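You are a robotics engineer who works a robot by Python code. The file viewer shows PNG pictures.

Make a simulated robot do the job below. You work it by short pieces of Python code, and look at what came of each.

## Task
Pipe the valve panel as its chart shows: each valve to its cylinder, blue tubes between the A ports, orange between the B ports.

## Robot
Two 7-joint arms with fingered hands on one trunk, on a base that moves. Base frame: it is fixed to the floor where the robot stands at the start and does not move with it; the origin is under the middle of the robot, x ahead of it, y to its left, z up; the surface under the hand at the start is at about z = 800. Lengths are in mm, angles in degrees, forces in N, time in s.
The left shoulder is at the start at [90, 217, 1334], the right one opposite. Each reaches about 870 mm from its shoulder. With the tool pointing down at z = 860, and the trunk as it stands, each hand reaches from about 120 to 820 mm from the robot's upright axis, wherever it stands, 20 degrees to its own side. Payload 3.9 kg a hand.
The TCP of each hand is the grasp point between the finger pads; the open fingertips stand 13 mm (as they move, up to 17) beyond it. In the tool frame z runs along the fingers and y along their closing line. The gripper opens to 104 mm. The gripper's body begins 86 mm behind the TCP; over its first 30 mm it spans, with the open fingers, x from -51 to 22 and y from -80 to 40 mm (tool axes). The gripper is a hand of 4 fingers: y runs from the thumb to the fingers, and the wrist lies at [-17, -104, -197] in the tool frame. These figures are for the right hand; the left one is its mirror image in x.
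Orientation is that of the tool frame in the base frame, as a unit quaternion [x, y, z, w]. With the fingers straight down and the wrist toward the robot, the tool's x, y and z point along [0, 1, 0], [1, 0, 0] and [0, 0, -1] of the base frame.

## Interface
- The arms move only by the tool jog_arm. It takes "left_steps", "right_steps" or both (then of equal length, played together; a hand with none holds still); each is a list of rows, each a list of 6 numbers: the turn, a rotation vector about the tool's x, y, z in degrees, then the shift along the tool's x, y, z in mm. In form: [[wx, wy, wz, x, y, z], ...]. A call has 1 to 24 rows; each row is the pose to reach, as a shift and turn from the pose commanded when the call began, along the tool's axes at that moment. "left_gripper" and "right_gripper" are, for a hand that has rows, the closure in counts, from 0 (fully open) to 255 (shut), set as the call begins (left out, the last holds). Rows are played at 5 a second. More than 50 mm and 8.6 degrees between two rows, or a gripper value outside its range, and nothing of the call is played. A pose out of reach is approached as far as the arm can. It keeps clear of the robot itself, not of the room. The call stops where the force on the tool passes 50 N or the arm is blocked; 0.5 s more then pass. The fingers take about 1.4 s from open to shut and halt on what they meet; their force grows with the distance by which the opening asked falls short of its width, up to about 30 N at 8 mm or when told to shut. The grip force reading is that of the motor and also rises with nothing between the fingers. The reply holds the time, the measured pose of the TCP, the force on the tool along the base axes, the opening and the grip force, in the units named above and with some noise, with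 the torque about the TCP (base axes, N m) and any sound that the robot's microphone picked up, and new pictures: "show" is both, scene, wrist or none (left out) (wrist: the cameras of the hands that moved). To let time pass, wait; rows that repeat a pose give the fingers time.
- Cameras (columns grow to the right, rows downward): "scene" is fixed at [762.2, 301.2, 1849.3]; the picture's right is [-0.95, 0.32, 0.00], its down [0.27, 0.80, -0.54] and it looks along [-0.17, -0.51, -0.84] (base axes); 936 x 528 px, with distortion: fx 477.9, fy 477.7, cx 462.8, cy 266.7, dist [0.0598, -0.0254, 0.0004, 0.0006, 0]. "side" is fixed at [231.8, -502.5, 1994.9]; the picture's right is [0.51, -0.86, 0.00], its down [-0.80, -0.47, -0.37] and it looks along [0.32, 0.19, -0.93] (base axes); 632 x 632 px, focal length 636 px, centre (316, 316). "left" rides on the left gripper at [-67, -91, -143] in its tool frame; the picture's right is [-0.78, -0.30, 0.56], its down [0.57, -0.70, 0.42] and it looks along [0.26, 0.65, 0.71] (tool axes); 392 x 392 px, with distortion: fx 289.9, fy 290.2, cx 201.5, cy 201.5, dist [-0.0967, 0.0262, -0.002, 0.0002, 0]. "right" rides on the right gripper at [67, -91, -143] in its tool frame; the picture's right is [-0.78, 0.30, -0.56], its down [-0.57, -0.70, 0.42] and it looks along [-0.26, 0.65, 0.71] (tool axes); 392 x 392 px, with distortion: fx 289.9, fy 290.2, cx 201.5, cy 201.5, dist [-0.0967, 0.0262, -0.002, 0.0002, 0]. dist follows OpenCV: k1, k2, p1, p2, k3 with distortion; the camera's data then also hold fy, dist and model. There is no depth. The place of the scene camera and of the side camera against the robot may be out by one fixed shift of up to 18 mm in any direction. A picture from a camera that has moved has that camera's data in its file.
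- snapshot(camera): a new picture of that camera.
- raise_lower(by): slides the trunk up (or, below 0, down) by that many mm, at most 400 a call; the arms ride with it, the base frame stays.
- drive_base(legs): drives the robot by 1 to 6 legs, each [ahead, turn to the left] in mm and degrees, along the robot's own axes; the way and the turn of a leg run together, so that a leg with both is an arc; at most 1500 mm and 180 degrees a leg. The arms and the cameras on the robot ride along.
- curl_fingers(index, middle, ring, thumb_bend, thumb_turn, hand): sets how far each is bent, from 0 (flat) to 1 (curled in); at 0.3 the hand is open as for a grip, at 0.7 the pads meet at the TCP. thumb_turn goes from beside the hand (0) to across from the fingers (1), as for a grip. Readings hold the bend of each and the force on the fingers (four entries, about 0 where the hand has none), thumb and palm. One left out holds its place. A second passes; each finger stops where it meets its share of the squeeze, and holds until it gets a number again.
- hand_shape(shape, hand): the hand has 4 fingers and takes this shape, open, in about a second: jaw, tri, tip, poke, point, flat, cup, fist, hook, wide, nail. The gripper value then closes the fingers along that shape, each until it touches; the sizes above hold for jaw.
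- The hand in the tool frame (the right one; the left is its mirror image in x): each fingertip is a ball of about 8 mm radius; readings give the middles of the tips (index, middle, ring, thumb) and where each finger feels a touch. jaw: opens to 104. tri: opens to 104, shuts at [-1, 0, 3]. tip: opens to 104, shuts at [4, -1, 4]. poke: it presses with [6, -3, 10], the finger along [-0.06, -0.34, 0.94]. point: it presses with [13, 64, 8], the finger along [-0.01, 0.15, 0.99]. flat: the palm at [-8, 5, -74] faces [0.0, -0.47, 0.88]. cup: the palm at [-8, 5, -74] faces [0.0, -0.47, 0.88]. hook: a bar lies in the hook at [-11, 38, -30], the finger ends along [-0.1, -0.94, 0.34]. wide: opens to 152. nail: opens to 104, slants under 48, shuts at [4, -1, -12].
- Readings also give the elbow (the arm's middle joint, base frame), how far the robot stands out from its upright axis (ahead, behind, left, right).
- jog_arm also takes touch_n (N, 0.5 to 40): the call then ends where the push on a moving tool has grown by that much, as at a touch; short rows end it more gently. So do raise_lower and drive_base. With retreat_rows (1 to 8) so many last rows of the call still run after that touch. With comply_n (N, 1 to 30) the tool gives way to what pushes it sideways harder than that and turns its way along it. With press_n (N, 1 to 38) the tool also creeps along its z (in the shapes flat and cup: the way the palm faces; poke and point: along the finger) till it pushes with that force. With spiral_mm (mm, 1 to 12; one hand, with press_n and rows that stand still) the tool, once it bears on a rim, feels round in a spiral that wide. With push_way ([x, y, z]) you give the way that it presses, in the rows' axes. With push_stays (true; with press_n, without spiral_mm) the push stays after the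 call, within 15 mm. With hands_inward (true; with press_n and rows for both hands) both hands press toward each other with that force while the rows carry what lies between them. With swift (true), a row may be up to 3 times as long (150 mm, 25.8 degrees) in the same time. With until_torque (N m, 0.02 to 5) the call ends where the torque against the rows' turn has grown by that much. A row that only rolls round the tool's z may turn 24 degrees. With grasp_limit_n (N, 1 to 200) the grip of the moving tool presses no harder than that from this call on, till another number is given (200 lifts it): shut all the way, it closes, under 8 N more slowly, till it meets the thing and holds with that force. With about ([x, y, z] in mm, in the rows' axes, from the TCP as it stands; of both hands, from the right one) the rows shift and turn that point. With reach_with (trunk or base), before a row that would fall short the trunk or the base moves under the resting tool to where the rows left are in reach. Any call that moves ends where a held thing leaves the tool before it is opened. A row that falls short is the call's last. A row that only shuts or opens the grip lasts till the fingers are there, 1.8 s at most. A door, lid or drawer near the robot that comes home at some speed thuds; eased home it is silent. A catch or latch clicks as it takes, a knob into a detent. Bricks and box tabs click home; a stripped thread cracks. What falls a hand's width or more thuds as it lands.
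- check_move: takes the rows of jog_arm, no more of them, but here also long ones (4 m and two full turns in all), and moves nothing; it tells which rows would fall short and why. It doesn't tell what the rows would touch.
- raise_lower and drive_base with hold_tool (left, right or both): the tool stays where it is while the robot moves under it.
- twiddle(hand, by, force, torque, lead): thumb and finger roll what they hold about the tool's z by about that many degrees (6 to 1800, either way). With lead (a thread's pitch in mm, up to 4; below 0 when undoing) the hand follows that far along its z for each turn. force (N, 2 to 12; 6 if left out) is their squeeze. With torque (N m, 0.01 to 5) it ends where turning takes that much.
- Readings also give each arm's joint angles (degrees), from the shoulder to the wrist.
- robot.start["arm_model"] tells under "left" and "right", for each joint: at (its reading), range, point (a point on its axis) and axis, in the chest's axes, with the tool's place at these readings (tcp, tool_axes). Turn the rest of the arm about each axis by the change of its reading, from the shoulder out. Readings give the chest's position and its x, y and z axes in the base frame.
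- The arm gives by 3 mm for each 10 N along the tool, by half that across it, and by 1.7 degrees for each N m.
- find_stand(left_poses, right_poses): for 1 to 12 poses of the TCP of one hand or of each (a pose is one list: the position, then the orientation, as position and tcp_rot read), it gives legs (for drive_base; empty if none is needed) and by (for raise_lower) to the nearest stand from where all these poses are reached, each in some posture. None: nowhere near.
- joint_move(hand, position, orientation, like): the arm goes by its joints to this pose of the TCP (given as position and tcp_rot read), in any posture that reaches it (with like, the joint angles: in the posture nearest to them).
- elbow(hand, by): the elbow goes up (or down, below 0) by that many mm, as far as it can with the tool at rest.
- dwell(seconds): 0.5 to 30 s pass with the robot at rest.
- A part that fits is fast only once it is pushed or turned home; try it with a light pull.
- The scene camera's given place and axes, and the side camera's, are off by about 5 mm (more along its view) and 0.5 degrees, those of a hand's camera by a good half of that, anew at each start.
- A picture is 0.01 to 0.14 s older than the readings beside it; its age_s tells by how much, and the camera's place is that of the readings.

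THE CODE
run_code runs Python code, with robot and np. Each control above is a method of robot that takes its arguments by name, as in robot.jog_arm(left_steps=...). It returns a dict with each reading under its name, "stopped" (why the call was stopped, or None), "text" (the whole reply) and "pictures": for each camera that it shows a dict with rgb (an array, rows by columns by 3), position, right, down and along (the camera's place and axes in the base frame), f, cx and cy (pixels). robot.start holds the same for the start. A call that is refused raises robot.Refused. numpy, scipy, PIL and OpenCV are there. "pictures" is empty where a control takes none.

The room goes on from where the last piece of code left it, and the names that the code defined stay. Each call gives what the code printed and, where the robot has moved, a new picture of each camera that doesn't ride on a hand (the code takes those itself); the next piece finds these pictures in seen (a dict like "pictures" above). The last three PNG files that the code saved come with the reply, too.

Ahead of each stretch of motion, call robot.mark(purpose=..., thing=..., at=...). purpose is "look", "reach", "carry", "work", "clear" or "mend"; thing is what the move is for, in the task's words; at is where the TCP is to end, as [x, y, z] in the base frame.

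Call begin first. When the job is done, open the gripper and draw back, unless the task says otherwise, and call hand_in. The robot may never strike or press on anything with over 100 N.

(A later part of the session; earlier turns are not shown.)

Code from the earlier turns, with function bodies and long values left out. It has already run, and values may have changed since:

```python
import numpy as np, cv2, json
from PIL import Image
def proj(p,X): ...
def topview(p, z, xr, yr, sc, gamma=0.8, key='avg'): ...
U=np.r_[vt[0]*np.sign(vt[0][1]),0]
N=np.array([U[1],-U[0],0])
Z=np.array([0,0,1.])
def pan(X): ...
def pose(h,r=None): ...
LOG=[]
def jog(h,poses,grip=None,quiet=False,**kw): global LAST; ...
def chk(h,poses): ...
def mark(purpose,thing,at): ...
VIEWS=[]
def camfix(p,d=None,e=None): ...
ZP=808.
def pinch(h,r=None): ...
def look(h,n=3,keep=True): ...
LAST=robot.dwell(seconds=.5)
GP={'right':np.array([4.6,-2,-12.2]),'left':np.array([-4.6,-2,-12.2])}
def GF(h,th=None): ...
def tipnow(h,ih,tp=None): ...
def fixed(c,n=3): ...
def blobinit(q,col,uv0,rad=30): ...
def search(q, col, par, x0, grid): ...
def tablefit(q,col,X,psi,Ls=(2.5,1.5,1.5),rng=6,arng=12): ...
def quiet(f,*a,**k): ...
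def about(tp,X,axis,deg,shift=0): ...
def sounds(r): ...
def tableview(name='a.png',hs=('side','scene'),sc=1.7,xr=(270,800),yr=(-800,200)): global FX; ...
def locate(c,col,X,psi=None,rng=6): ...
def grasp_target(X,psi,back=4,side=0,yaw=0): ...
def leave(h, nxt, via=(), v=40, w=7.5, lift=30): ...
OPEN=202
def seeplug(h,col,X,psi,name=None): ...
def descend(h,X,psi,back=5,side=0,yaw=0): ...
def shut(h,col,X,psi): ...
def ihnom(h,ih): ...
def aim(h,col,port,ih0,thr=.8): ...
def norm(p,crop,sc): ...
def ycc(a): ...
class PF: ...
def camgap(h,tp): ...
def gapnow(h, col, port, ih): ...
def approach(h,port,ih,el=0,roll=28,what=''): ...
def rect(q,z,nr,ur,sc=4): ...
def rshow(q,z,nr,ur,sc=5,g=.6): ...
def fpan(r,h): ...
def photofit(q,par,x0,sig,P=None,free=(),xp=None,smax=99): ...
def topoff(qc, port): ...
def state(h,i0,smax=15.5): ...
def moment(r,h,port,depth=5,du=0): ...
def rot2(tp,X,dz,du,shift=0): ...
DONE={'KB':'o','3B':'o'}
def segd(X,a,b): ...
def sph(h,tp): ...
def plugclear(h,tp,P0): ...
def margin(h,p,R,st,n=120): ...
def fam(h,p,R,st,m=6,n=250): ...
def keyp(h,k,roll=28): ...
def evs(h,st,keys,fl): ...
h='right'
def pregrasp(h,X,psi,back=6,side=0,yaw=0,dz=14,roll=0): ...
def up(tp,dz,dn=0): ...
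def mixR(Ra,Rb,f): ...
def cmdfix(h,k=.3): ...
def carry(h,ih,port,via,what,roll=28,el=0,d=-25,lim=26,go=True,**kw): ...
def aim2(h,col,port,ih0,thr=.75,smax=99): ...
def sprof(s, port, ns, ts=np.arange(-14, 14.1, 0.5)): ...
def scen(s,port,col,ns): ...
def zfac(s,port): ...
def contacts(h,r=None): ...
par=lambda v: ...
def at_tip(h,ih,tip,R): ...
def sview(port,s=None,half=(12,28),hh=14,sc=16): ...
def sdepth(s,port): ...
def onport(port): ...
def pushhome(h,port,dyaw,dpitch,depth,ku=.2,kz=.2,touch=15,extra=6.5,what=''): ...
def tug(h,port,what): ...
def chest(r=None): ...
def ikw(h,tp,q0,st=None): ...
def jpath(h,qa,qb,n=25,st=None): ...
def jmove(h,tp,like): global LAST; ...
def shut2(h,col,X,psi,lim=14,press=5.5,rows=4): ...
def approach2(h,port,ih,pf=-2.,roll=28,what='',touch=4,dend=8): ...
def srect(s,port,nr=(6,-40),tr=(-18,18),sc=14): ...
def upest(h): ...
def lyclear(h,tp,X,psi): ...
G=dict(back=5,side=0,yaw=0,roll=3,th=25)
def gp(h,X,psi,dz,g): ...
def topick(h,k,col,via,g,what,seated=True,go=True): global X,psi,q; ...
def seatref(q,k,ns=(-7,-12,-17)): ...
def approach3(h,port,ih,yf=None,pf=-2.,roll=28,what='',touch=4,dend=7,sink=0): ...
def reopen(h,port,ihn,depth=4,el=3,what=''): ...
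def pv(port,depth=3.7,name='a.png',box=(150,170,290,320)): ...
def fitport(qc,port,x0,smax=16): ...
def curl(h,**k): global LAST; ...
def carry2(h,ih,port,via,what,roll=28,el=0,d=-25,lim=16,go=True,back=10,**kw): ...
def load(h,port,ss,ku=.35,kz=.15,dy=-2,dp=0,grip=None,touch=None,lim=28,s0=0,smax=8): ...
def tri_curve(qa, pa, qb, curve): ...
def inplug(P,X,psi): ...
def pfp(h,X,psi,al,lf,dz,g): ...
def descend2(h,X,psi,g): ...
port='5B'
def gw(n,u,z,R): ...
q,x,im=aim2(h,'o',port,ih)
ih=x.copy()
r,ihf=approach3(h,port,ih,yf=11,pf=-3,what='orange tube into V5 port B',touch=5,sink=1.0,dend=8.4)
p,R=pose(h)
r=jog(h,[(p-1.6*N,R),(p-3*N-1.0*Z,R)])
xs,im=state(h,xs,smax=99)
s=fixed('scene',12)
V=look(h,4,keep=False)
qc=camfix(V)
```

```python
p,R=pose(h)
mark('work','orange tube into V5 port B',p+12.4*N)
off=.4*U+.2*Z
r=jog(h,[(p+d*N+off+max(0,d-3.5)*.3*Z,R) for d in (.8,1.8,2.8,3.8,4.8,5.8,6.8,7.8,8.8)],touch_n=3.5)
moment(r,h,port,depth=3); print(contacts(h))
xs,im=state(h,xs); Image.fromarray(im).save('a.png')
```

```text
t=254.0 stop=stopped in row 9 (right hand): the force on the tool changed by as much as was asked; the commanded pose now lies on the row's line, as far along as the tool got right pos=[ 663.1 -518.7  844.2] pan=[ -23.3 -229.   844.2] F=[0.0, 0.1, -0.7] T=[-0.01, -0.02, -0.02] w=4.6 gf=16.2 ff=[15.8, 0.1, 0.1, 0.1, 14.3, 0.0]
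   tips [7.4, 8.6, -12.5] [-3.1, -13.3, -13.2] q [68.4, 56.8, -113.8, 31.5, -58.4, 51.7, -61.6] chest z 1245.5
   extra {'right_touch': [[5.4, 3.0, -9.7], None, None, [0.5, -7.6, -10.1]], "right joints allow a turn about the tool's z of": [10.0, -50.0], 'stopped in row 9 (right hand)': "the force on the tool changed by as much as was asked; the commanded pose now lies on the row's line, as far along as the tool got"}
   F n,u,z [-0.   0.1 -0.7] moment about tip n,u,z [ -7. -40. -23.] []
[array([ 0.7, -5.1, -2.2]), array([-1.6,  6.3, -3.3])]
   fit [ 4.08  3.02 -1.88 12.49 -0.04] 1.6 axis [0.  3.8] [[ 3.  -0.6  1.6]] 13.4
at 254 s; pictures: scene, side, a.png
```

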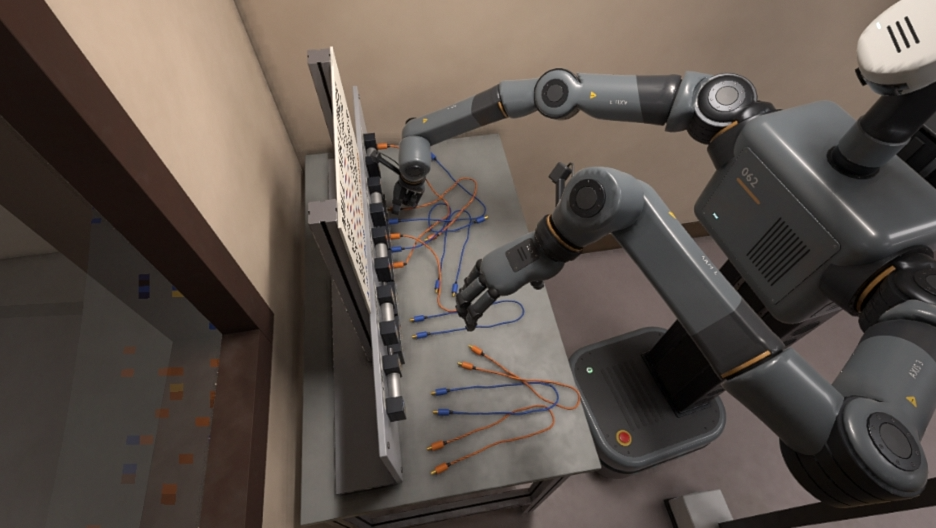

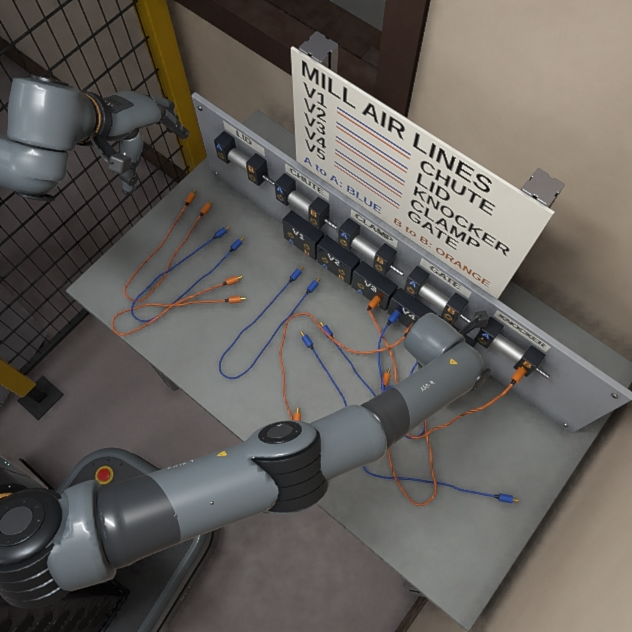

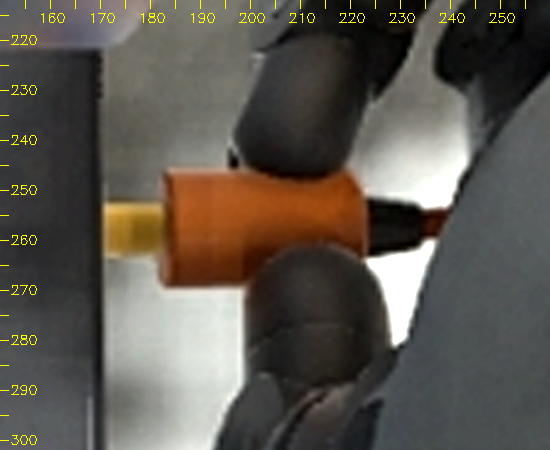

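```python
def load2(h,port,ss,ku=.5,kz=.33,dy=-3.5,pre=0*Z,s0=0,smax=9.5,grip=True,touch=None,lim=28,sf=0,quiet=True):
    # ss: commanded advance; the lead begins after s0; sf: lead already spent
    sg=1 if h=='right' else -1
    tp=pose(h); g_=pinch(h); w=[]
    for i,s_ in enumerate(ss):
        l=min(max(s_-s0,0),smax-sf); ex=max(s_-s0,0)-l
        w.append(rot2(tp,g_,sg*dy*l/smax,0,s_*N+l*(sg*ku*U+kz*Z)+ex*.1*sg*U+pre*min(1,(i+1)/2)))
    kw={}
    if grip: kw.update(grip=255,grasp_limit_n=lim)
    if touch: kw['touch_n']=touch
    r=jog(h,w,quiet=quiet,**kw); print('  t',r['t'],r['stopped'],pan(pose(h)[0])[0].round(1),r[h+'_finger forces'],r[h+'_gripper_width']); F,M=moment(r,h,port,depth=5); print('  ',contacts(h),camgap(h,pose(h))[1]); return r,F,M
mark('work','orange tube into V5 port B',pose(h)[0]+7.7*N)
r,F,M=load2(h,port,[.3,.8,2,3.5,5,6.5,7.5],pre=1.2*Z,s0=.8)
xs,im=state(h,xs); Image.fromarray(im).save('a.png')
```

```text
t 255.8 None [ -17.8 -228.4  847.6] [27.9, 0.1, 0.0, 0.1, 23.1, 0.0] 3.1
   F n,u,z [-6.6 -1.1 -1.3] moment about tip n,u,z [80. 16. 33.] []
   [array([ 0.4, -6.1, -4.1]), array([-2.7,  5.8, -5. ])] 20.0
   fit [ 4.27  2.52 -1.88 16.6   5.71] 4.1 axis [-1.7 10.3] [[ 8.2 -0.7  7.1]] 20.3
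at 256 s; pictures: scene, side, a.png
```

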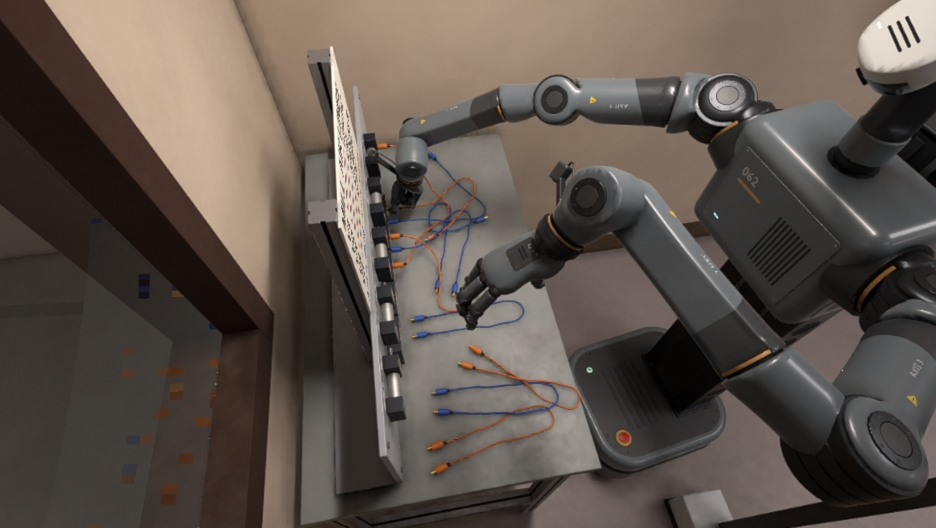

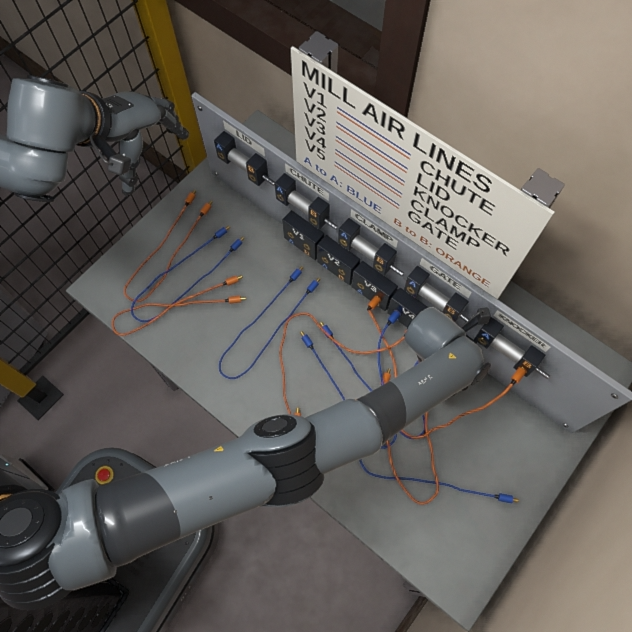

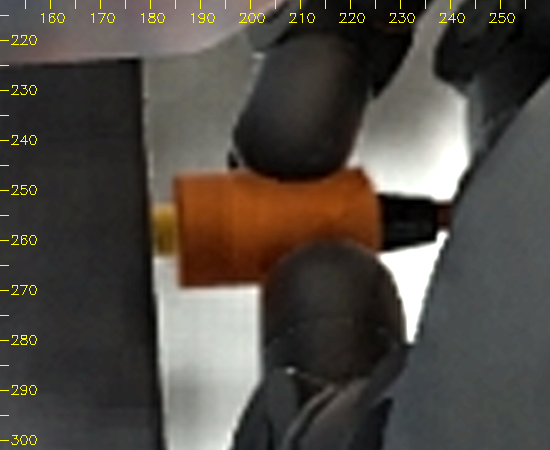

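```python
r,F,M=load2(h,port,[1.3,2.6,3.9,5.2,6.5,7.6,8.6],ku=.25,kz=.2,dy=-2,sf=5.5,grip=False,touch=9)
qc=pv(port,10.7)
```

```text
t 257.5 None [ -11.9 -229.7  846.3] [29.4, 0.0, 0.1, 0.0, 22.6, 0.1] 1.8
   F n,u,z [-9.  -4.1 -3.2] moment about tip n,u,z [ -4. -18.  11.] ['heard: snap']
   [array([-0.3, -6.3, -4.3]), array([-4.2,  5.2, -6.5])] 26.1
at 257 s; pictures: scene, side, a.png
```

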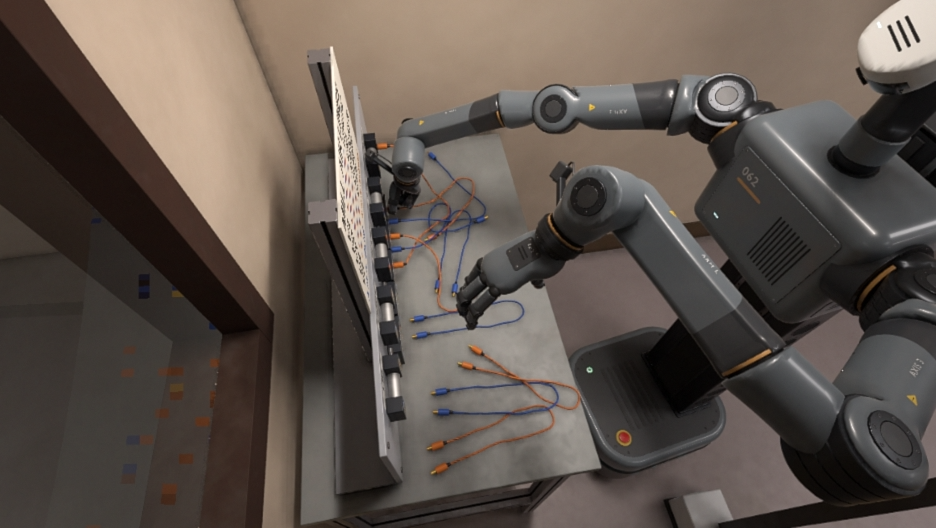

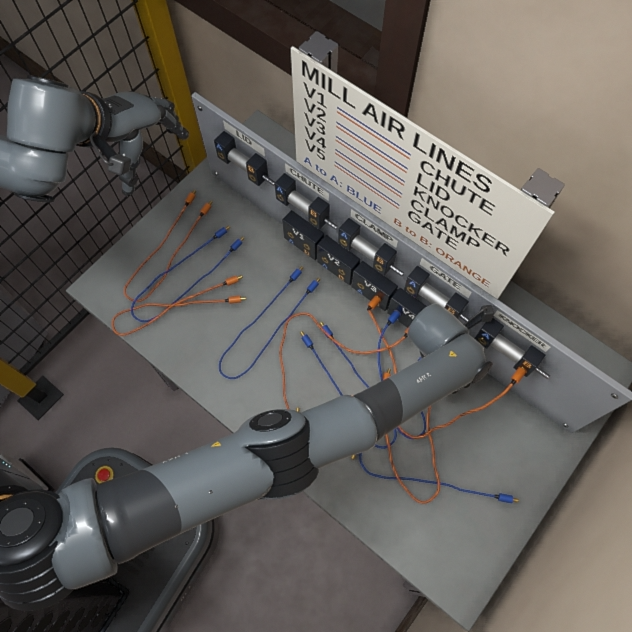

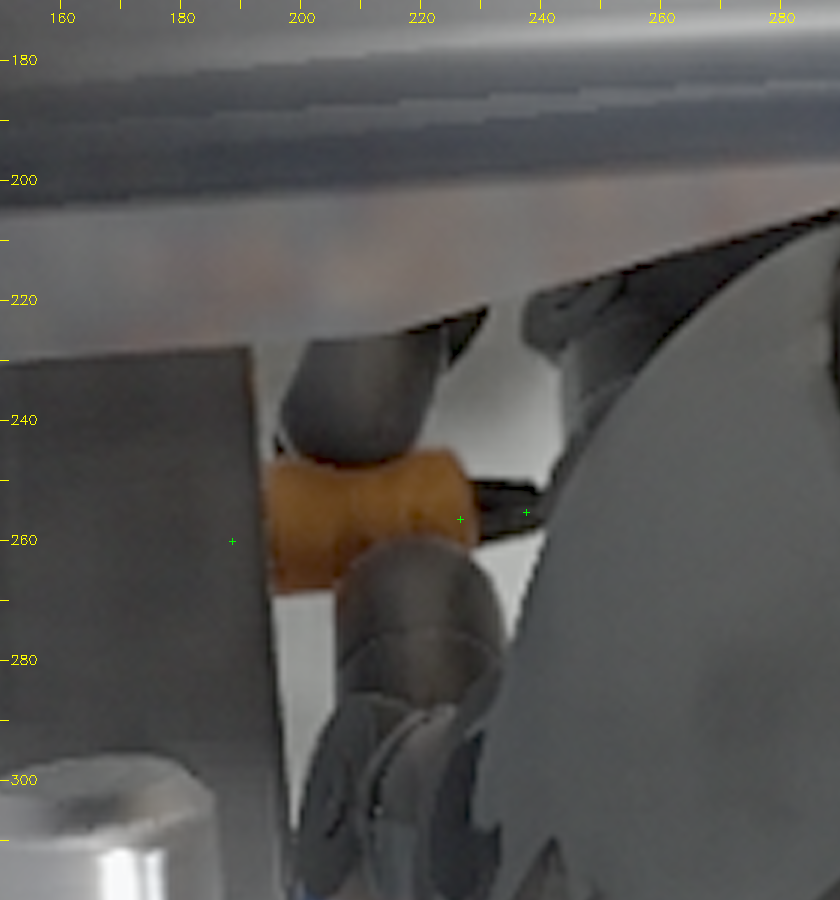

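```python
F=tug(h,port,'orange tube in V5 port B')
DONE['5B']='o'
tableview('a.png',sc=2.2,xr=(330,760),yr=(-780,-150))
```

```text
pull [ 2.2 -4.3 -1.7] [] [array([ 0.3, -5.7, -4.6]), array([-3.4,  4.9, -6.4])]
at 259 s; pictures: scene, side, a.png
```

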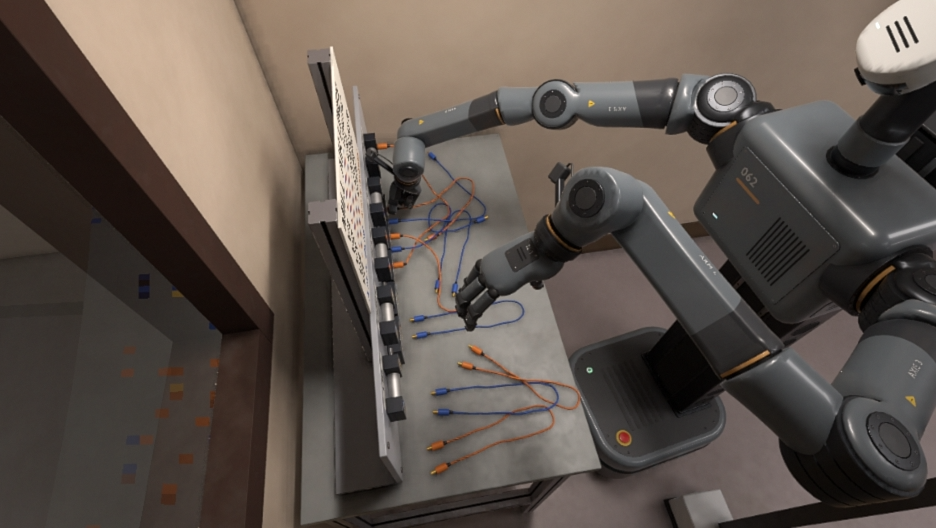

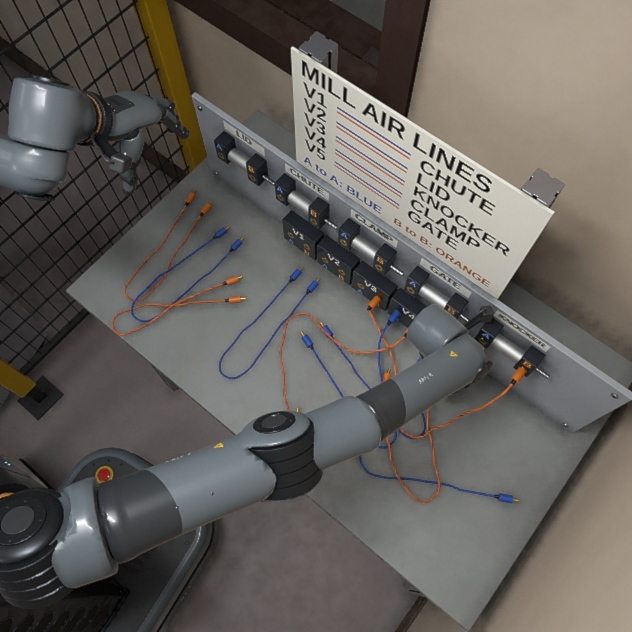

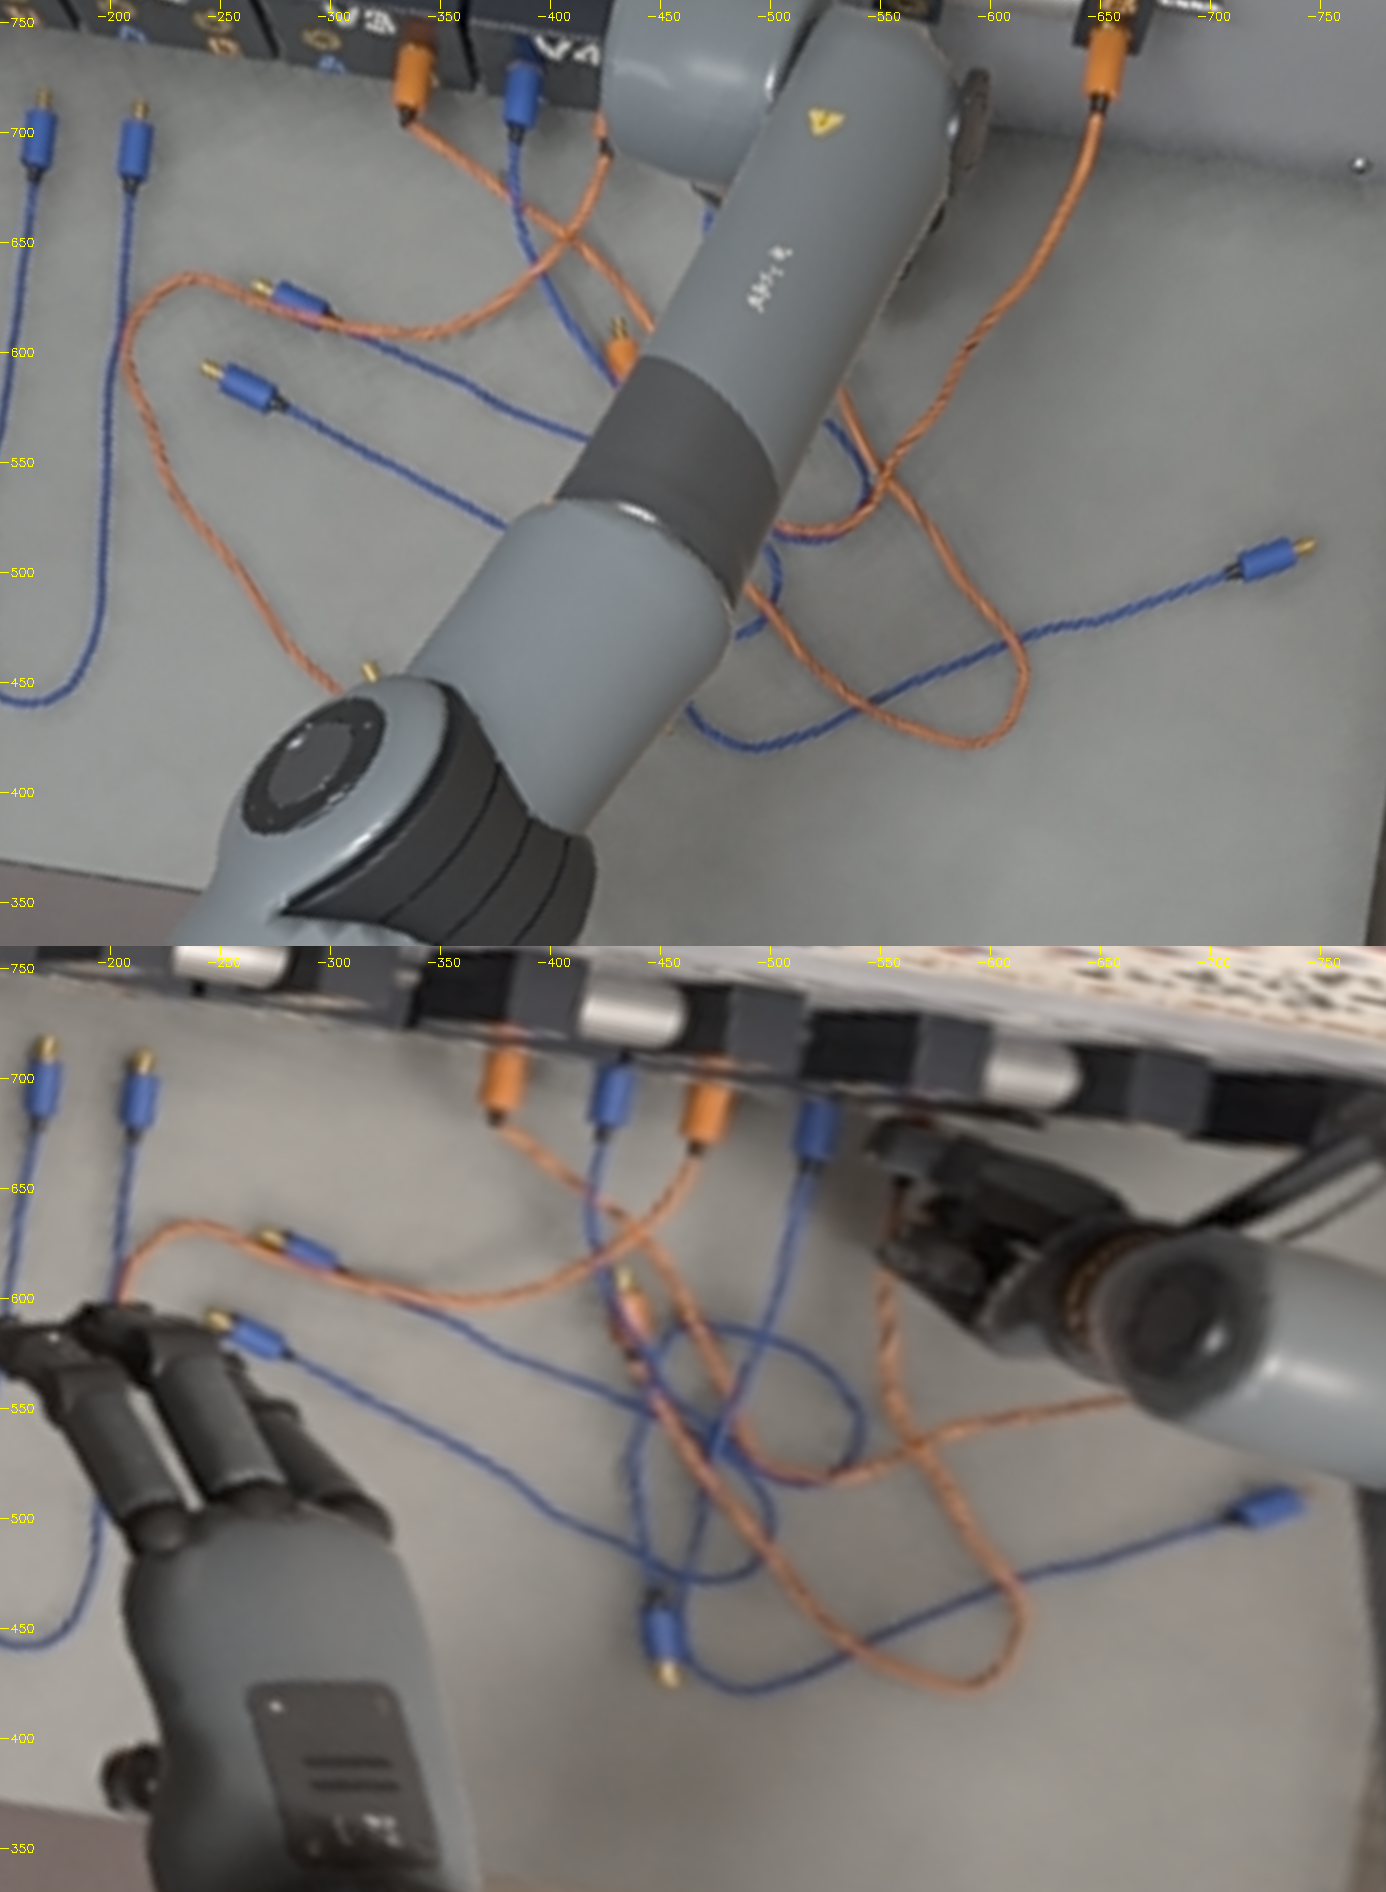

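```python
s=fixed('scene',14); V=look(h,3,keep=False); qc=camfix(V)
a=topview(s,806,(390,700),(-660,-340),3.2)
b=(255*np.clip(qc['avg']/np.percentile(qc['avg'],99),0,1)**.7).astype(np.uint8)
Image.fromarray(a).save('a.png'); Image.fromarray(cv2.resize(b,(980,980),interpolation=cv2.INTER_CUBIC)).save('b.png')
print(len(VIEWS))
```

```text
53
at 259 s; pictures: a.png, b.png
```

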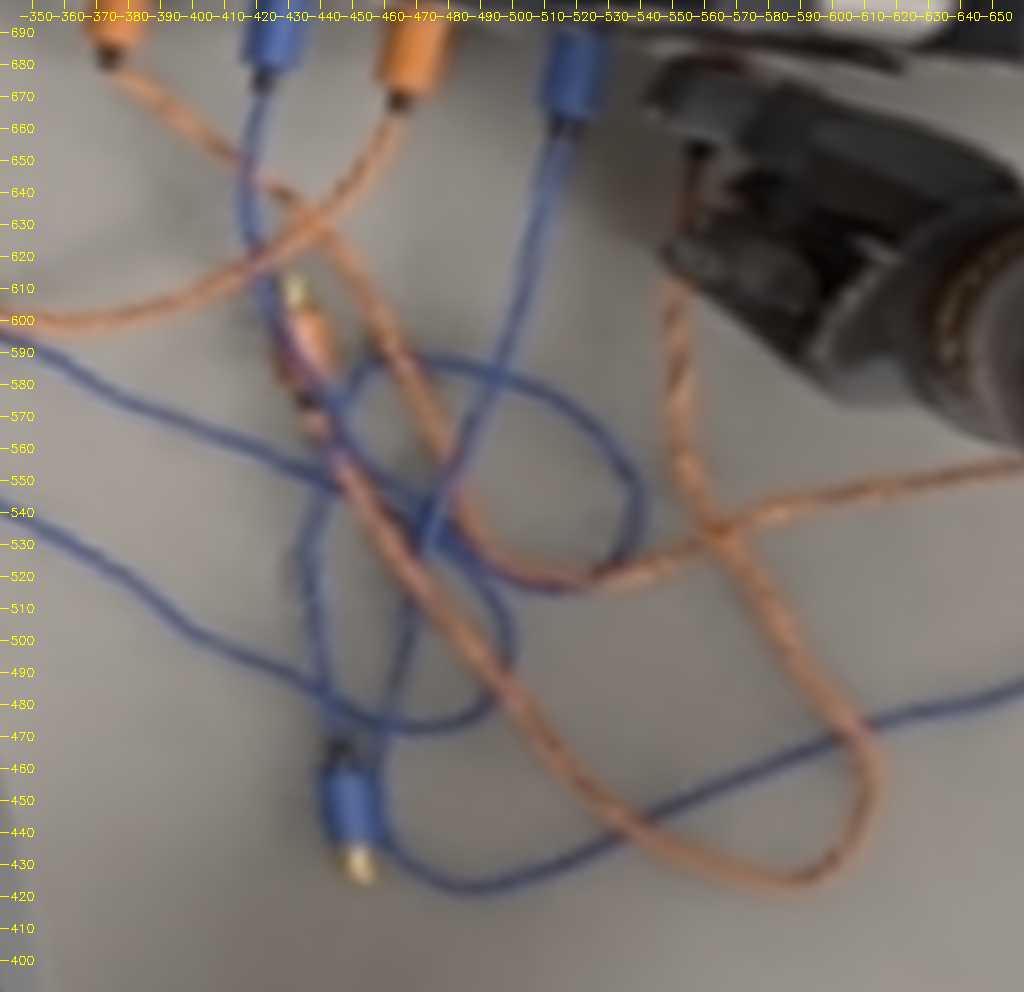

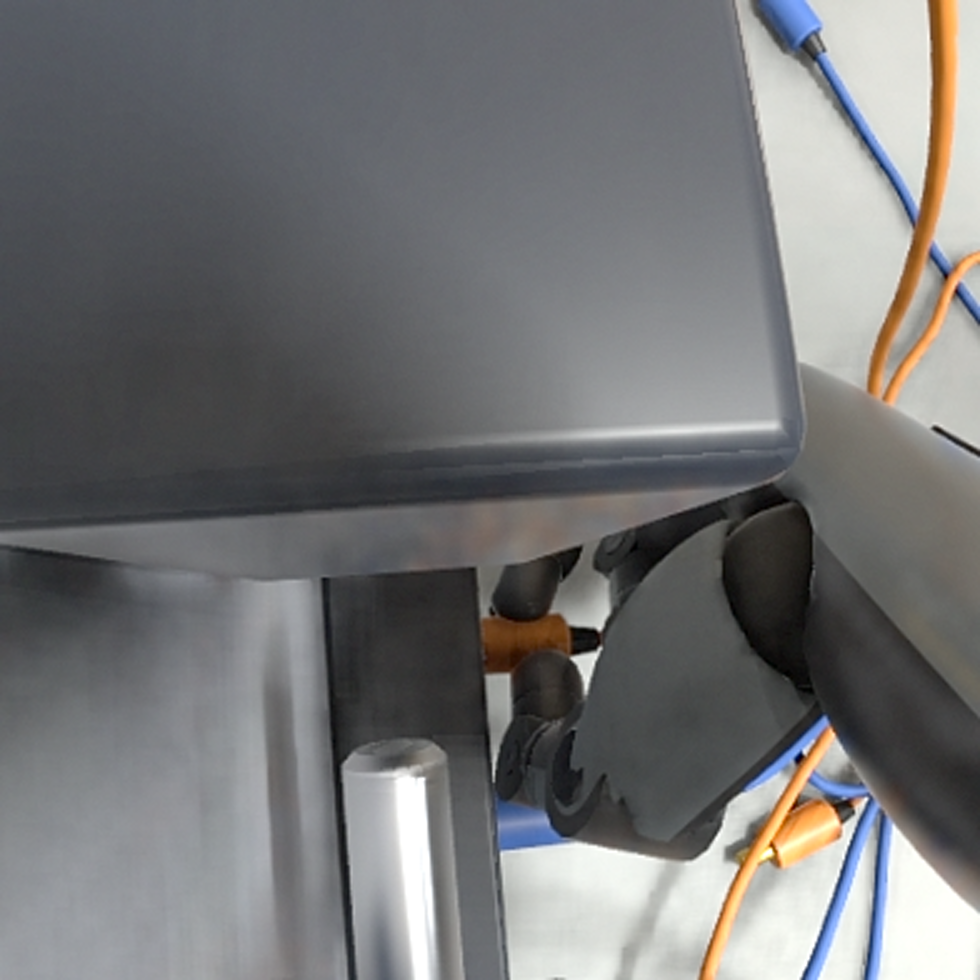

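```python
sd=fixed('side',8)
def tv2uv(cam,pts,xr,yr,sc,z=806): 
    pts=np.array(pts,float); return proj(cam,np.c_[xr[1]-pts[:,1]/sc,yr[1]-pts[:,0]/sc,np.full(len(pts),z)])
cO4=tv2uv(s,[(115,70),(230,160),(300,205),(345,265),(400,360),(450,455),(485,545),(540,578)],(390,700),(-660,-340),3.2)
pa=np.array([(830,733),(790,795),(755,860),(725,920),(710,975)])/2.5-.3
print(tri_curve(qc,pa,s,cO4).round(1))
X5,ps5=tablefit(qc,'o',np.array([595,-436,ZP]),10,Ls=(1.5,1,1),rng=9,arng=30)
X5s,ps5s=tablefit(s,'o',np.array([595,-436,ZP]),10,Ls=(1.5,1,1),rng=6,arng=24)
Image.fromarray(np.hstack([topview(qc,806,(530,690),(-520,-380),4),topview(s,806,(530,690),(-520,-380),4),topview(sd,806,(530,690),(-520,-380),4)])).save('a.png')
print(OPEN)
```

```text
[[ 576.3 -465.4  814.5    0.1]
 [ 596.7 -452.   818.     0.1]
 [ 614.9 -438.4  822.5    0.1]
 [ 629.6 -426.1  826.     0.1]
 [ 639.4 -415.1  831.     0.1]]
  plug [ 592.16 -435.28    9.17] pan [-106. -157.] [28]
  plug [ 591.37 -433.96   15.29] pan [-107. -156.] [26]
202
at 259 s; pictures: a.png
```

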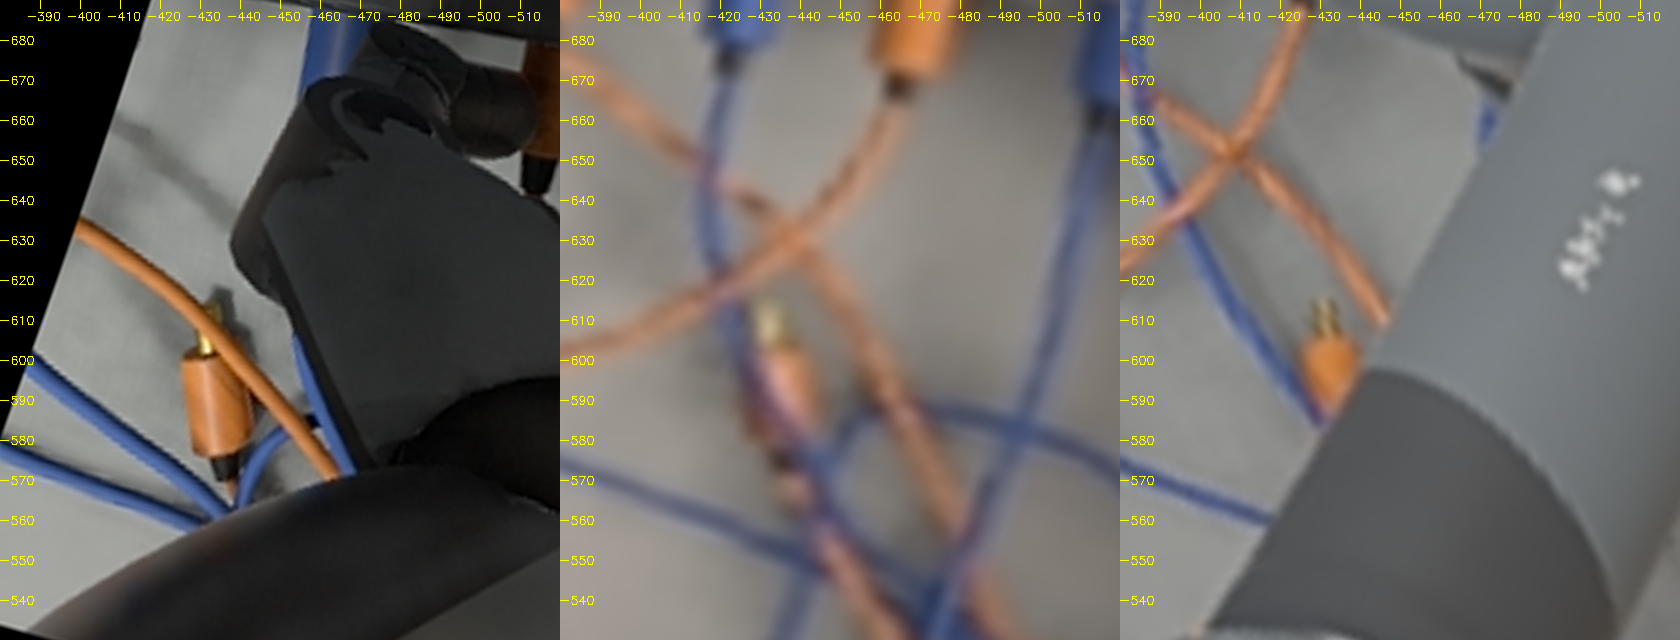

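```python
g=dict(G,back=6.5,yaw=-4,roll=2,th=24)
tp=gp(h,X5,ps5,0,g); P,rad=sph(h,tp)
print(np.c_[inplug(P,X5,ps5),rad][:40])
print(GP, GF('right').round(2))
for L in LOG:
    if L.get('right_shape')=='nail' and L['right_grip_force']<1.5 and 15<L['right_gripper_width']<40: last=L
print(last['right_gripper_width'],last['right_fingertips'])
T=np.array(last['right_fingertips']); print(((T-GP['right'])@GF('right',24)).round(1))
cB4=tv2uv(s,[(262,90),(245,180),(258,270),(290,355),(335,420),(345,460),(420,530)],(390,700),(-660,-340),3.2)
pa=proj(sd,np.array([(660,-388,806),(640,-396,806),(620,-406,806),(600,-418.5,806),(585,-430,806)],float))
print(tri_curve(sd,pa,s,cB4).round(1))
pa=proj(qc,np.array([(597,-389,806),(585,-406,806),(572,-423,806),(562,-434,806)],float))
print(tri_curve(qc,pa,s,cB4).round(1))
```

```text
[[ -8. -19.  -1.   8.]
 [-14. -31.   5.   9.]
 [-25. -41.  26.  10.]
 [-36. -26.  64.  13.]
 [ -5.  18.   1.   8.]
 [ -5.  42.  16.  11.]
 [-15.  50.  45.  14.]
 [-30.  45.  73.  22.]
 [-36. -24.   9.   9.]
 [-29.   1.  11.   9.]
 [-56. -16.   5.   9.]
 [-48.   9.   9.   9.]
 [-77.  -8.  48.  14.]
 [-51.   3.  77.  25.]
 [-71.  10.  68.  23.]
 [-59.  40.  96.  36.]
 [-63.  75. 127.  40.]
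 [-72. 109. 170.  52.]
 [ 21.  77. 161.  12.]
 [ 23.  84. 172.  12.]
 [ -5.  81. 160.   9.]]
{'right': array([  4.6,  -2. , -12.2]), 'left': array([ -4.6,  -2. , -12.2])} [[ 0.89 -0.21  0.41]
 [-0.2  -0.98 -0.06]
 [ 0.42 -0.03 -0.91]]
21.7 [[8.2, 16.8, -11.8], [-11.2, -3.3, -45.6], [-30.4, -6.7, -53.6], [1.2, -19.6, -13.3]]
[[ -0.5 -19.1  -0. ]
 [-27.2   5.6  24.4]
 [-46.9  13.2  24.3]
 [  0.1  17.9   0.7]]
[[ 646.6 -391.4  842.5    0. ]
 [ 629.6 -398.5  835.5    0.1]
 [ 612.8 -407.7  827.5    0.1]
 [ 595.7 -419.4  819.5    0. ]
 [ 582.7 -430.4  813.5    0. ]]
[[ 608.7 -406.1  832.     0.1]
 [ 594.3 -416.8  824.5    0.1]
 [ 579.3 -429.6  819.     0. ]
 [ 567.7 -438.4  815.5    0. ]]
at 259 s; pictures: none, as the robot has not moved
```

```python
cB5=tv2uv(s,[(562,140),(535,250),(500,370),(460,465),(428,535),(400,650),(380,750)],(390,700),(-660,-340),3.2)
pa=proj(qc,np.array([(603,-453.5,806),(590,-457.5,806),(576,-464,806)],float))
P5=tri_curve(qc,pa,s,cB5); print(P5.round(1)); print(inplug(P5,X5,ps5))
for i in (-3,-2,-1): pass
print([(i,v['tcp'][0].round()) for i,v in enumerate(VIEWS)][-10:])
ims=[cv2.resize((255*np.clip(VIEWS[i]['avg']/np.percentile(VIEWS[i]['avg'],99),0,1)**.75).astype(np.uint8),(784,784),interpolation=cv2.INTER_CUBIC) for i in (-5,-4)]
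Image.fromarray(np.hstack(ims)).save('a.png')
```

```text
[[ 621.8 -470.2  850.5    0.1]
 [ 608.7 -471.5  845.     0.1]
 [ 592.2 -473.9  836.     0.1]]
[[ 24. -39.  42.]
 [ 11. -38.  37.]
 [ -6. -38.  28.]]
[(43, array([ 629., -550.,  798.])), (44, array([ 629., -553.,  811.])), (45, array([ 645., -537.,  809.])), (46, array([ 647., -537.,  794.])), (47, array([ 640., -473.,  841.])), (48, array([ 598., -479.,  873.])), (49, array([ 615., -479.,  804.])), (50, array([ 618., -478.,  796.])), (51, array([ 631., -514.,  840.])), (52, array([ 632., -514.,  840.]))]
at 259 s; pictures: a.png
```

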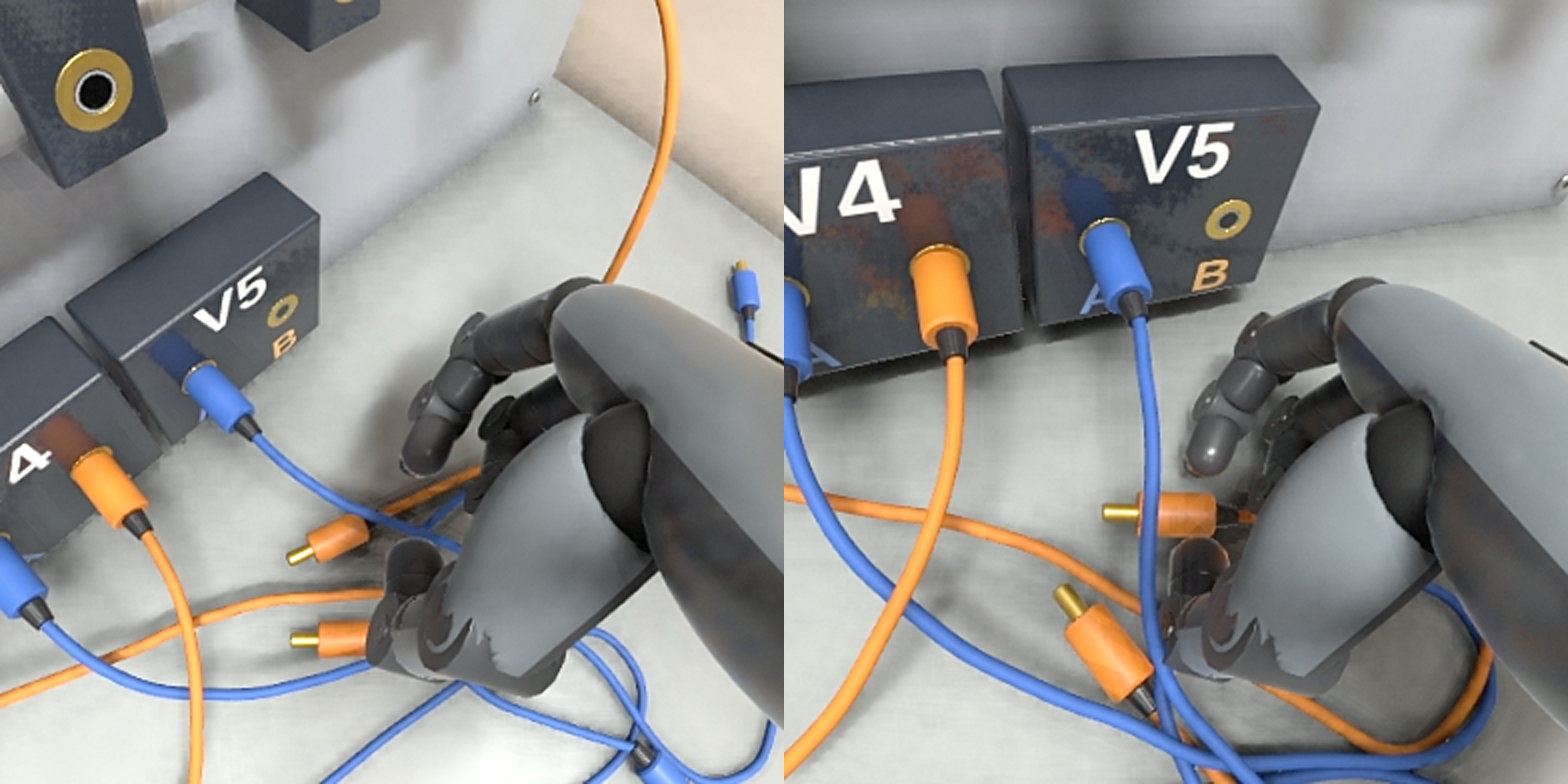

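```python
g=dict(G,back=6.5,yaw=-4,roll=6,th=18)
X,psi=X5.copy(),10.
tgt=pfp(h,X,psi,9,3,40,g); p,R=pose(h)
w=leave(h,[tgt],via=[(np.array([622,-462,868.]),mixR(R,tgt[1],.6))])
print(len(w),[ (a+b@GP[h]).round() for a,b in w]); c=chk(h,w)
if c['text'].startswith('every row'):
    cmdfix(h); mark('reach','free end of the orange tube of V5 B',gp(h,X,psi,0,g)[0]); r=jog(h,w,grip=OPEN)
    q,X,psi=seeplug(h,'o',X,psi)
    Image.fromarray(np.hstack([topview(q,812,(520,680),(-510,-360),5),cv2.resize(q['rgb'],(800,800),interpolation=cv2.INTER_CUBIC)])).save('a.png')
```

```text
11 [array([ 674., -526.,  859.]), array([ 673., -526.,  861.]), array([ 666., -527.,  868.]), array([ 654., -530.,  883.]), array([ 649., -517.,  883.]), array([ 639., -497.,  883.]), array([ 630., -479.,  882.]), array([ 621., -462.,  881.]), array([ 612., -447.,  871.]), array([ 604., -436.,  856.]), array([ 600., -431.,  848.])]
check: every row is in reach
right fingertips at the last pose, as now bent (base frame): [[602.0, -437.0, 847.0], [571.0, -429.0, 887.0], [551.0, -425.0, 890.0], [591.0, -417.0, 848.0]] ('table', (np.float64(37.2), 10, 0), 'panel', (np.float64(-6.8), 0, 5))
t=261.4 stop=None right pos=[ 597.9 -429.3  834.3] pan=[-101.3 -150.6  834.3] F=[-0.6, -0.7, 0.0] T=[0.03, 0.0, 0.01] w=22.3 gf=0.2 ff=[0.0, 0.0, 0.1, 0.0, 0.0, 0.0]
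   tips [8.8, 17.8, -13.1] [-0.8, -20.1, -12.9] q [83.6, 62.0, -123.3, 71.5, -103.2, 51.5, -37.5] chest z 1248.0
   extra {"right joints allow a turn about the tool's z of": [90.0, -60.0]}
  no rings
  plug [ 591.37 -434.14    6.95] pan [-107. -156.] [23]
at 261 s; pictures: scene, side, a.png
```

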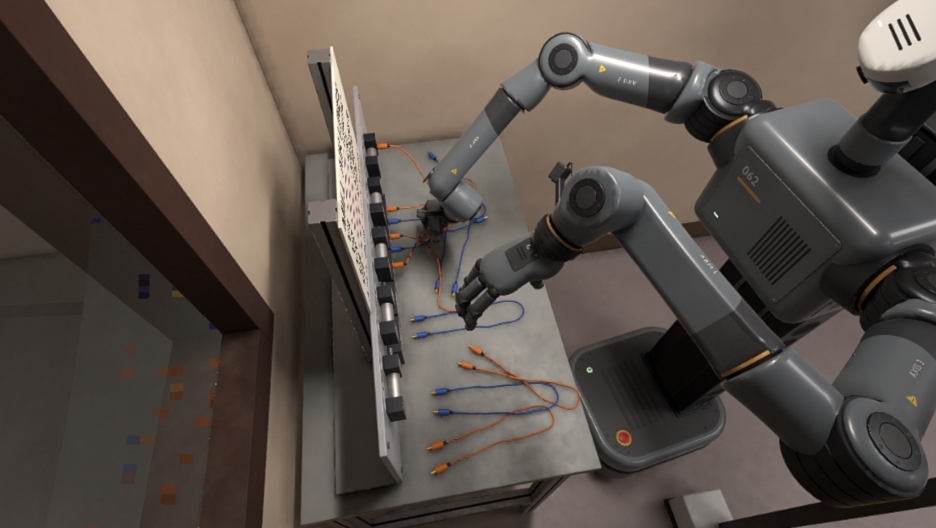

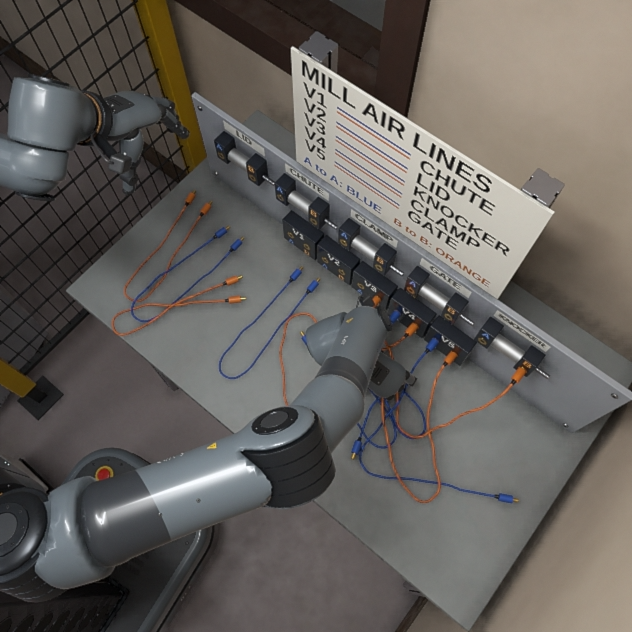

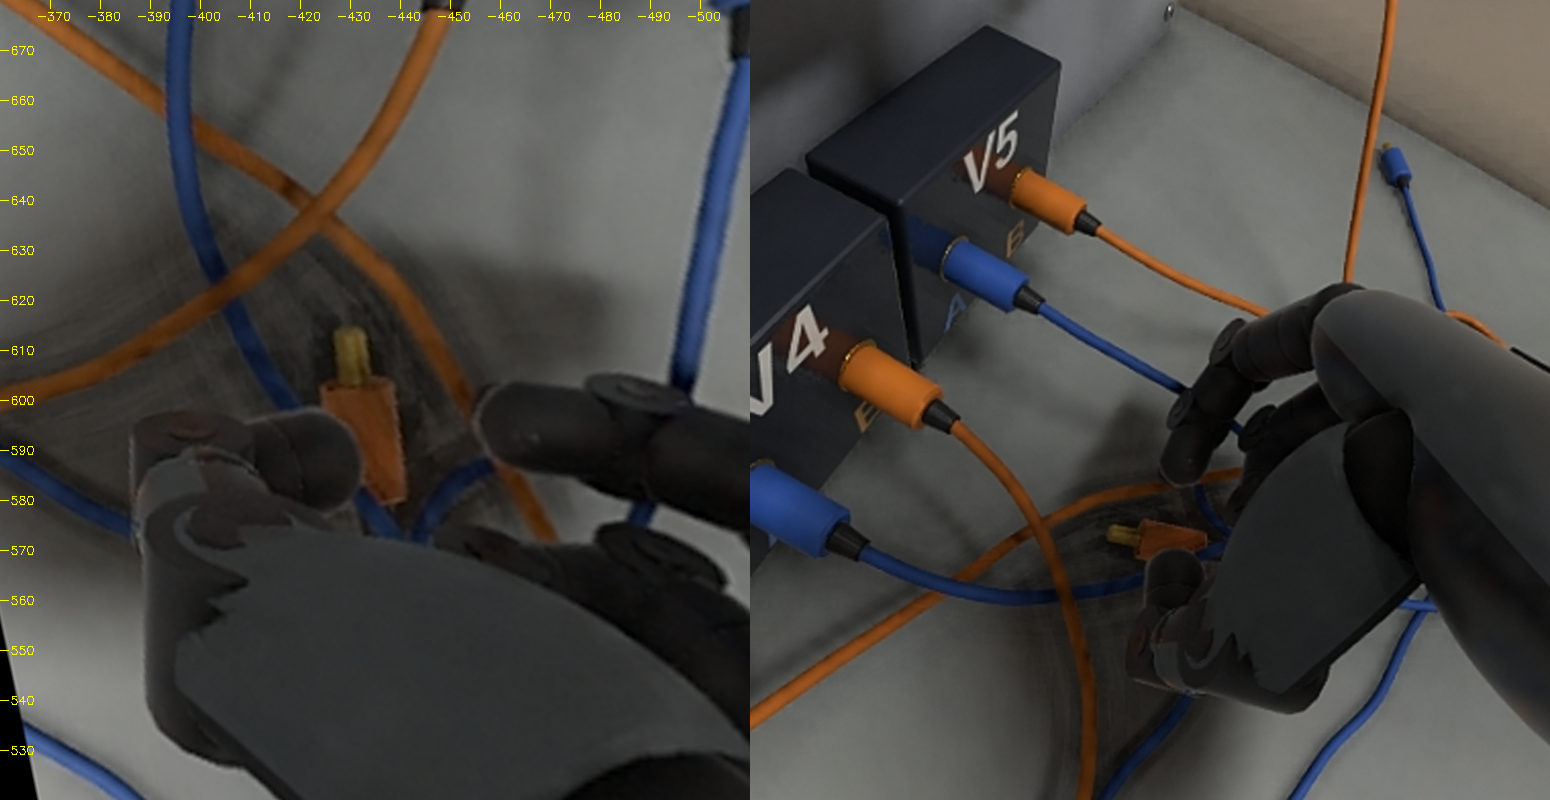

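```python
X,psi=np.array([591.8,-434.6,ZP]),8.5
cb=tv2uv(q,[(180,100),(195,220),(230,310),(285,400),(365,500),(390,535)],(520,680),(-510,-360),5,z=812)
co=tv2uv(q,[(170,115),(310,200),(400,290),(465,400),(510,475),(545,535)],(520,680),(-510,-360),5,z=812)
pa=proj(qc,np.array([(597,-389,806),(591,-398,806),(585,-406,806),(578,-415,806),(572,-423,806),(564,-432,806)],float))
Pb=tri_curve(qc,pa,q,cb); print(np.c_[inplug(Pb,X,psi),Pb[:,3].round(1)])
pa=np.array([(830,733),(790,795),(755,860),(725,920)])/2.5-.3
Po=tri_curve(qc,pa,q,co); print(np.c_[inplug(Po,X,psi),Po[:,3].round(1)])
for L in LOG:
    if L.get('right_shape')=='nail' and L['right_grip_force']<3 and L['right_gripper_width']<20: print(L['t'],L['right_gripper_width'],L['right_fingertips'][0],L['right_fingertips'][3])
```

```text
[[ 21.   25.   25.    0.3]
 [ 13.   20.   21.    0.2]
 [  6.   16.   19.    0. ]
 [ -3.   10.   16.    0.4]
 [-10.    5.   13.    0.1]
 [-21.    0.    9.    5.4]]
[[-20.  -28.    7.    0.3]
 [  2.  -18.   10.    0.3]
 [ 23.   -8.   16.    0.3]
 [ 39.    2.   19.    0.3]]
at 261 s; pictures: none, as the robot has not moved
```

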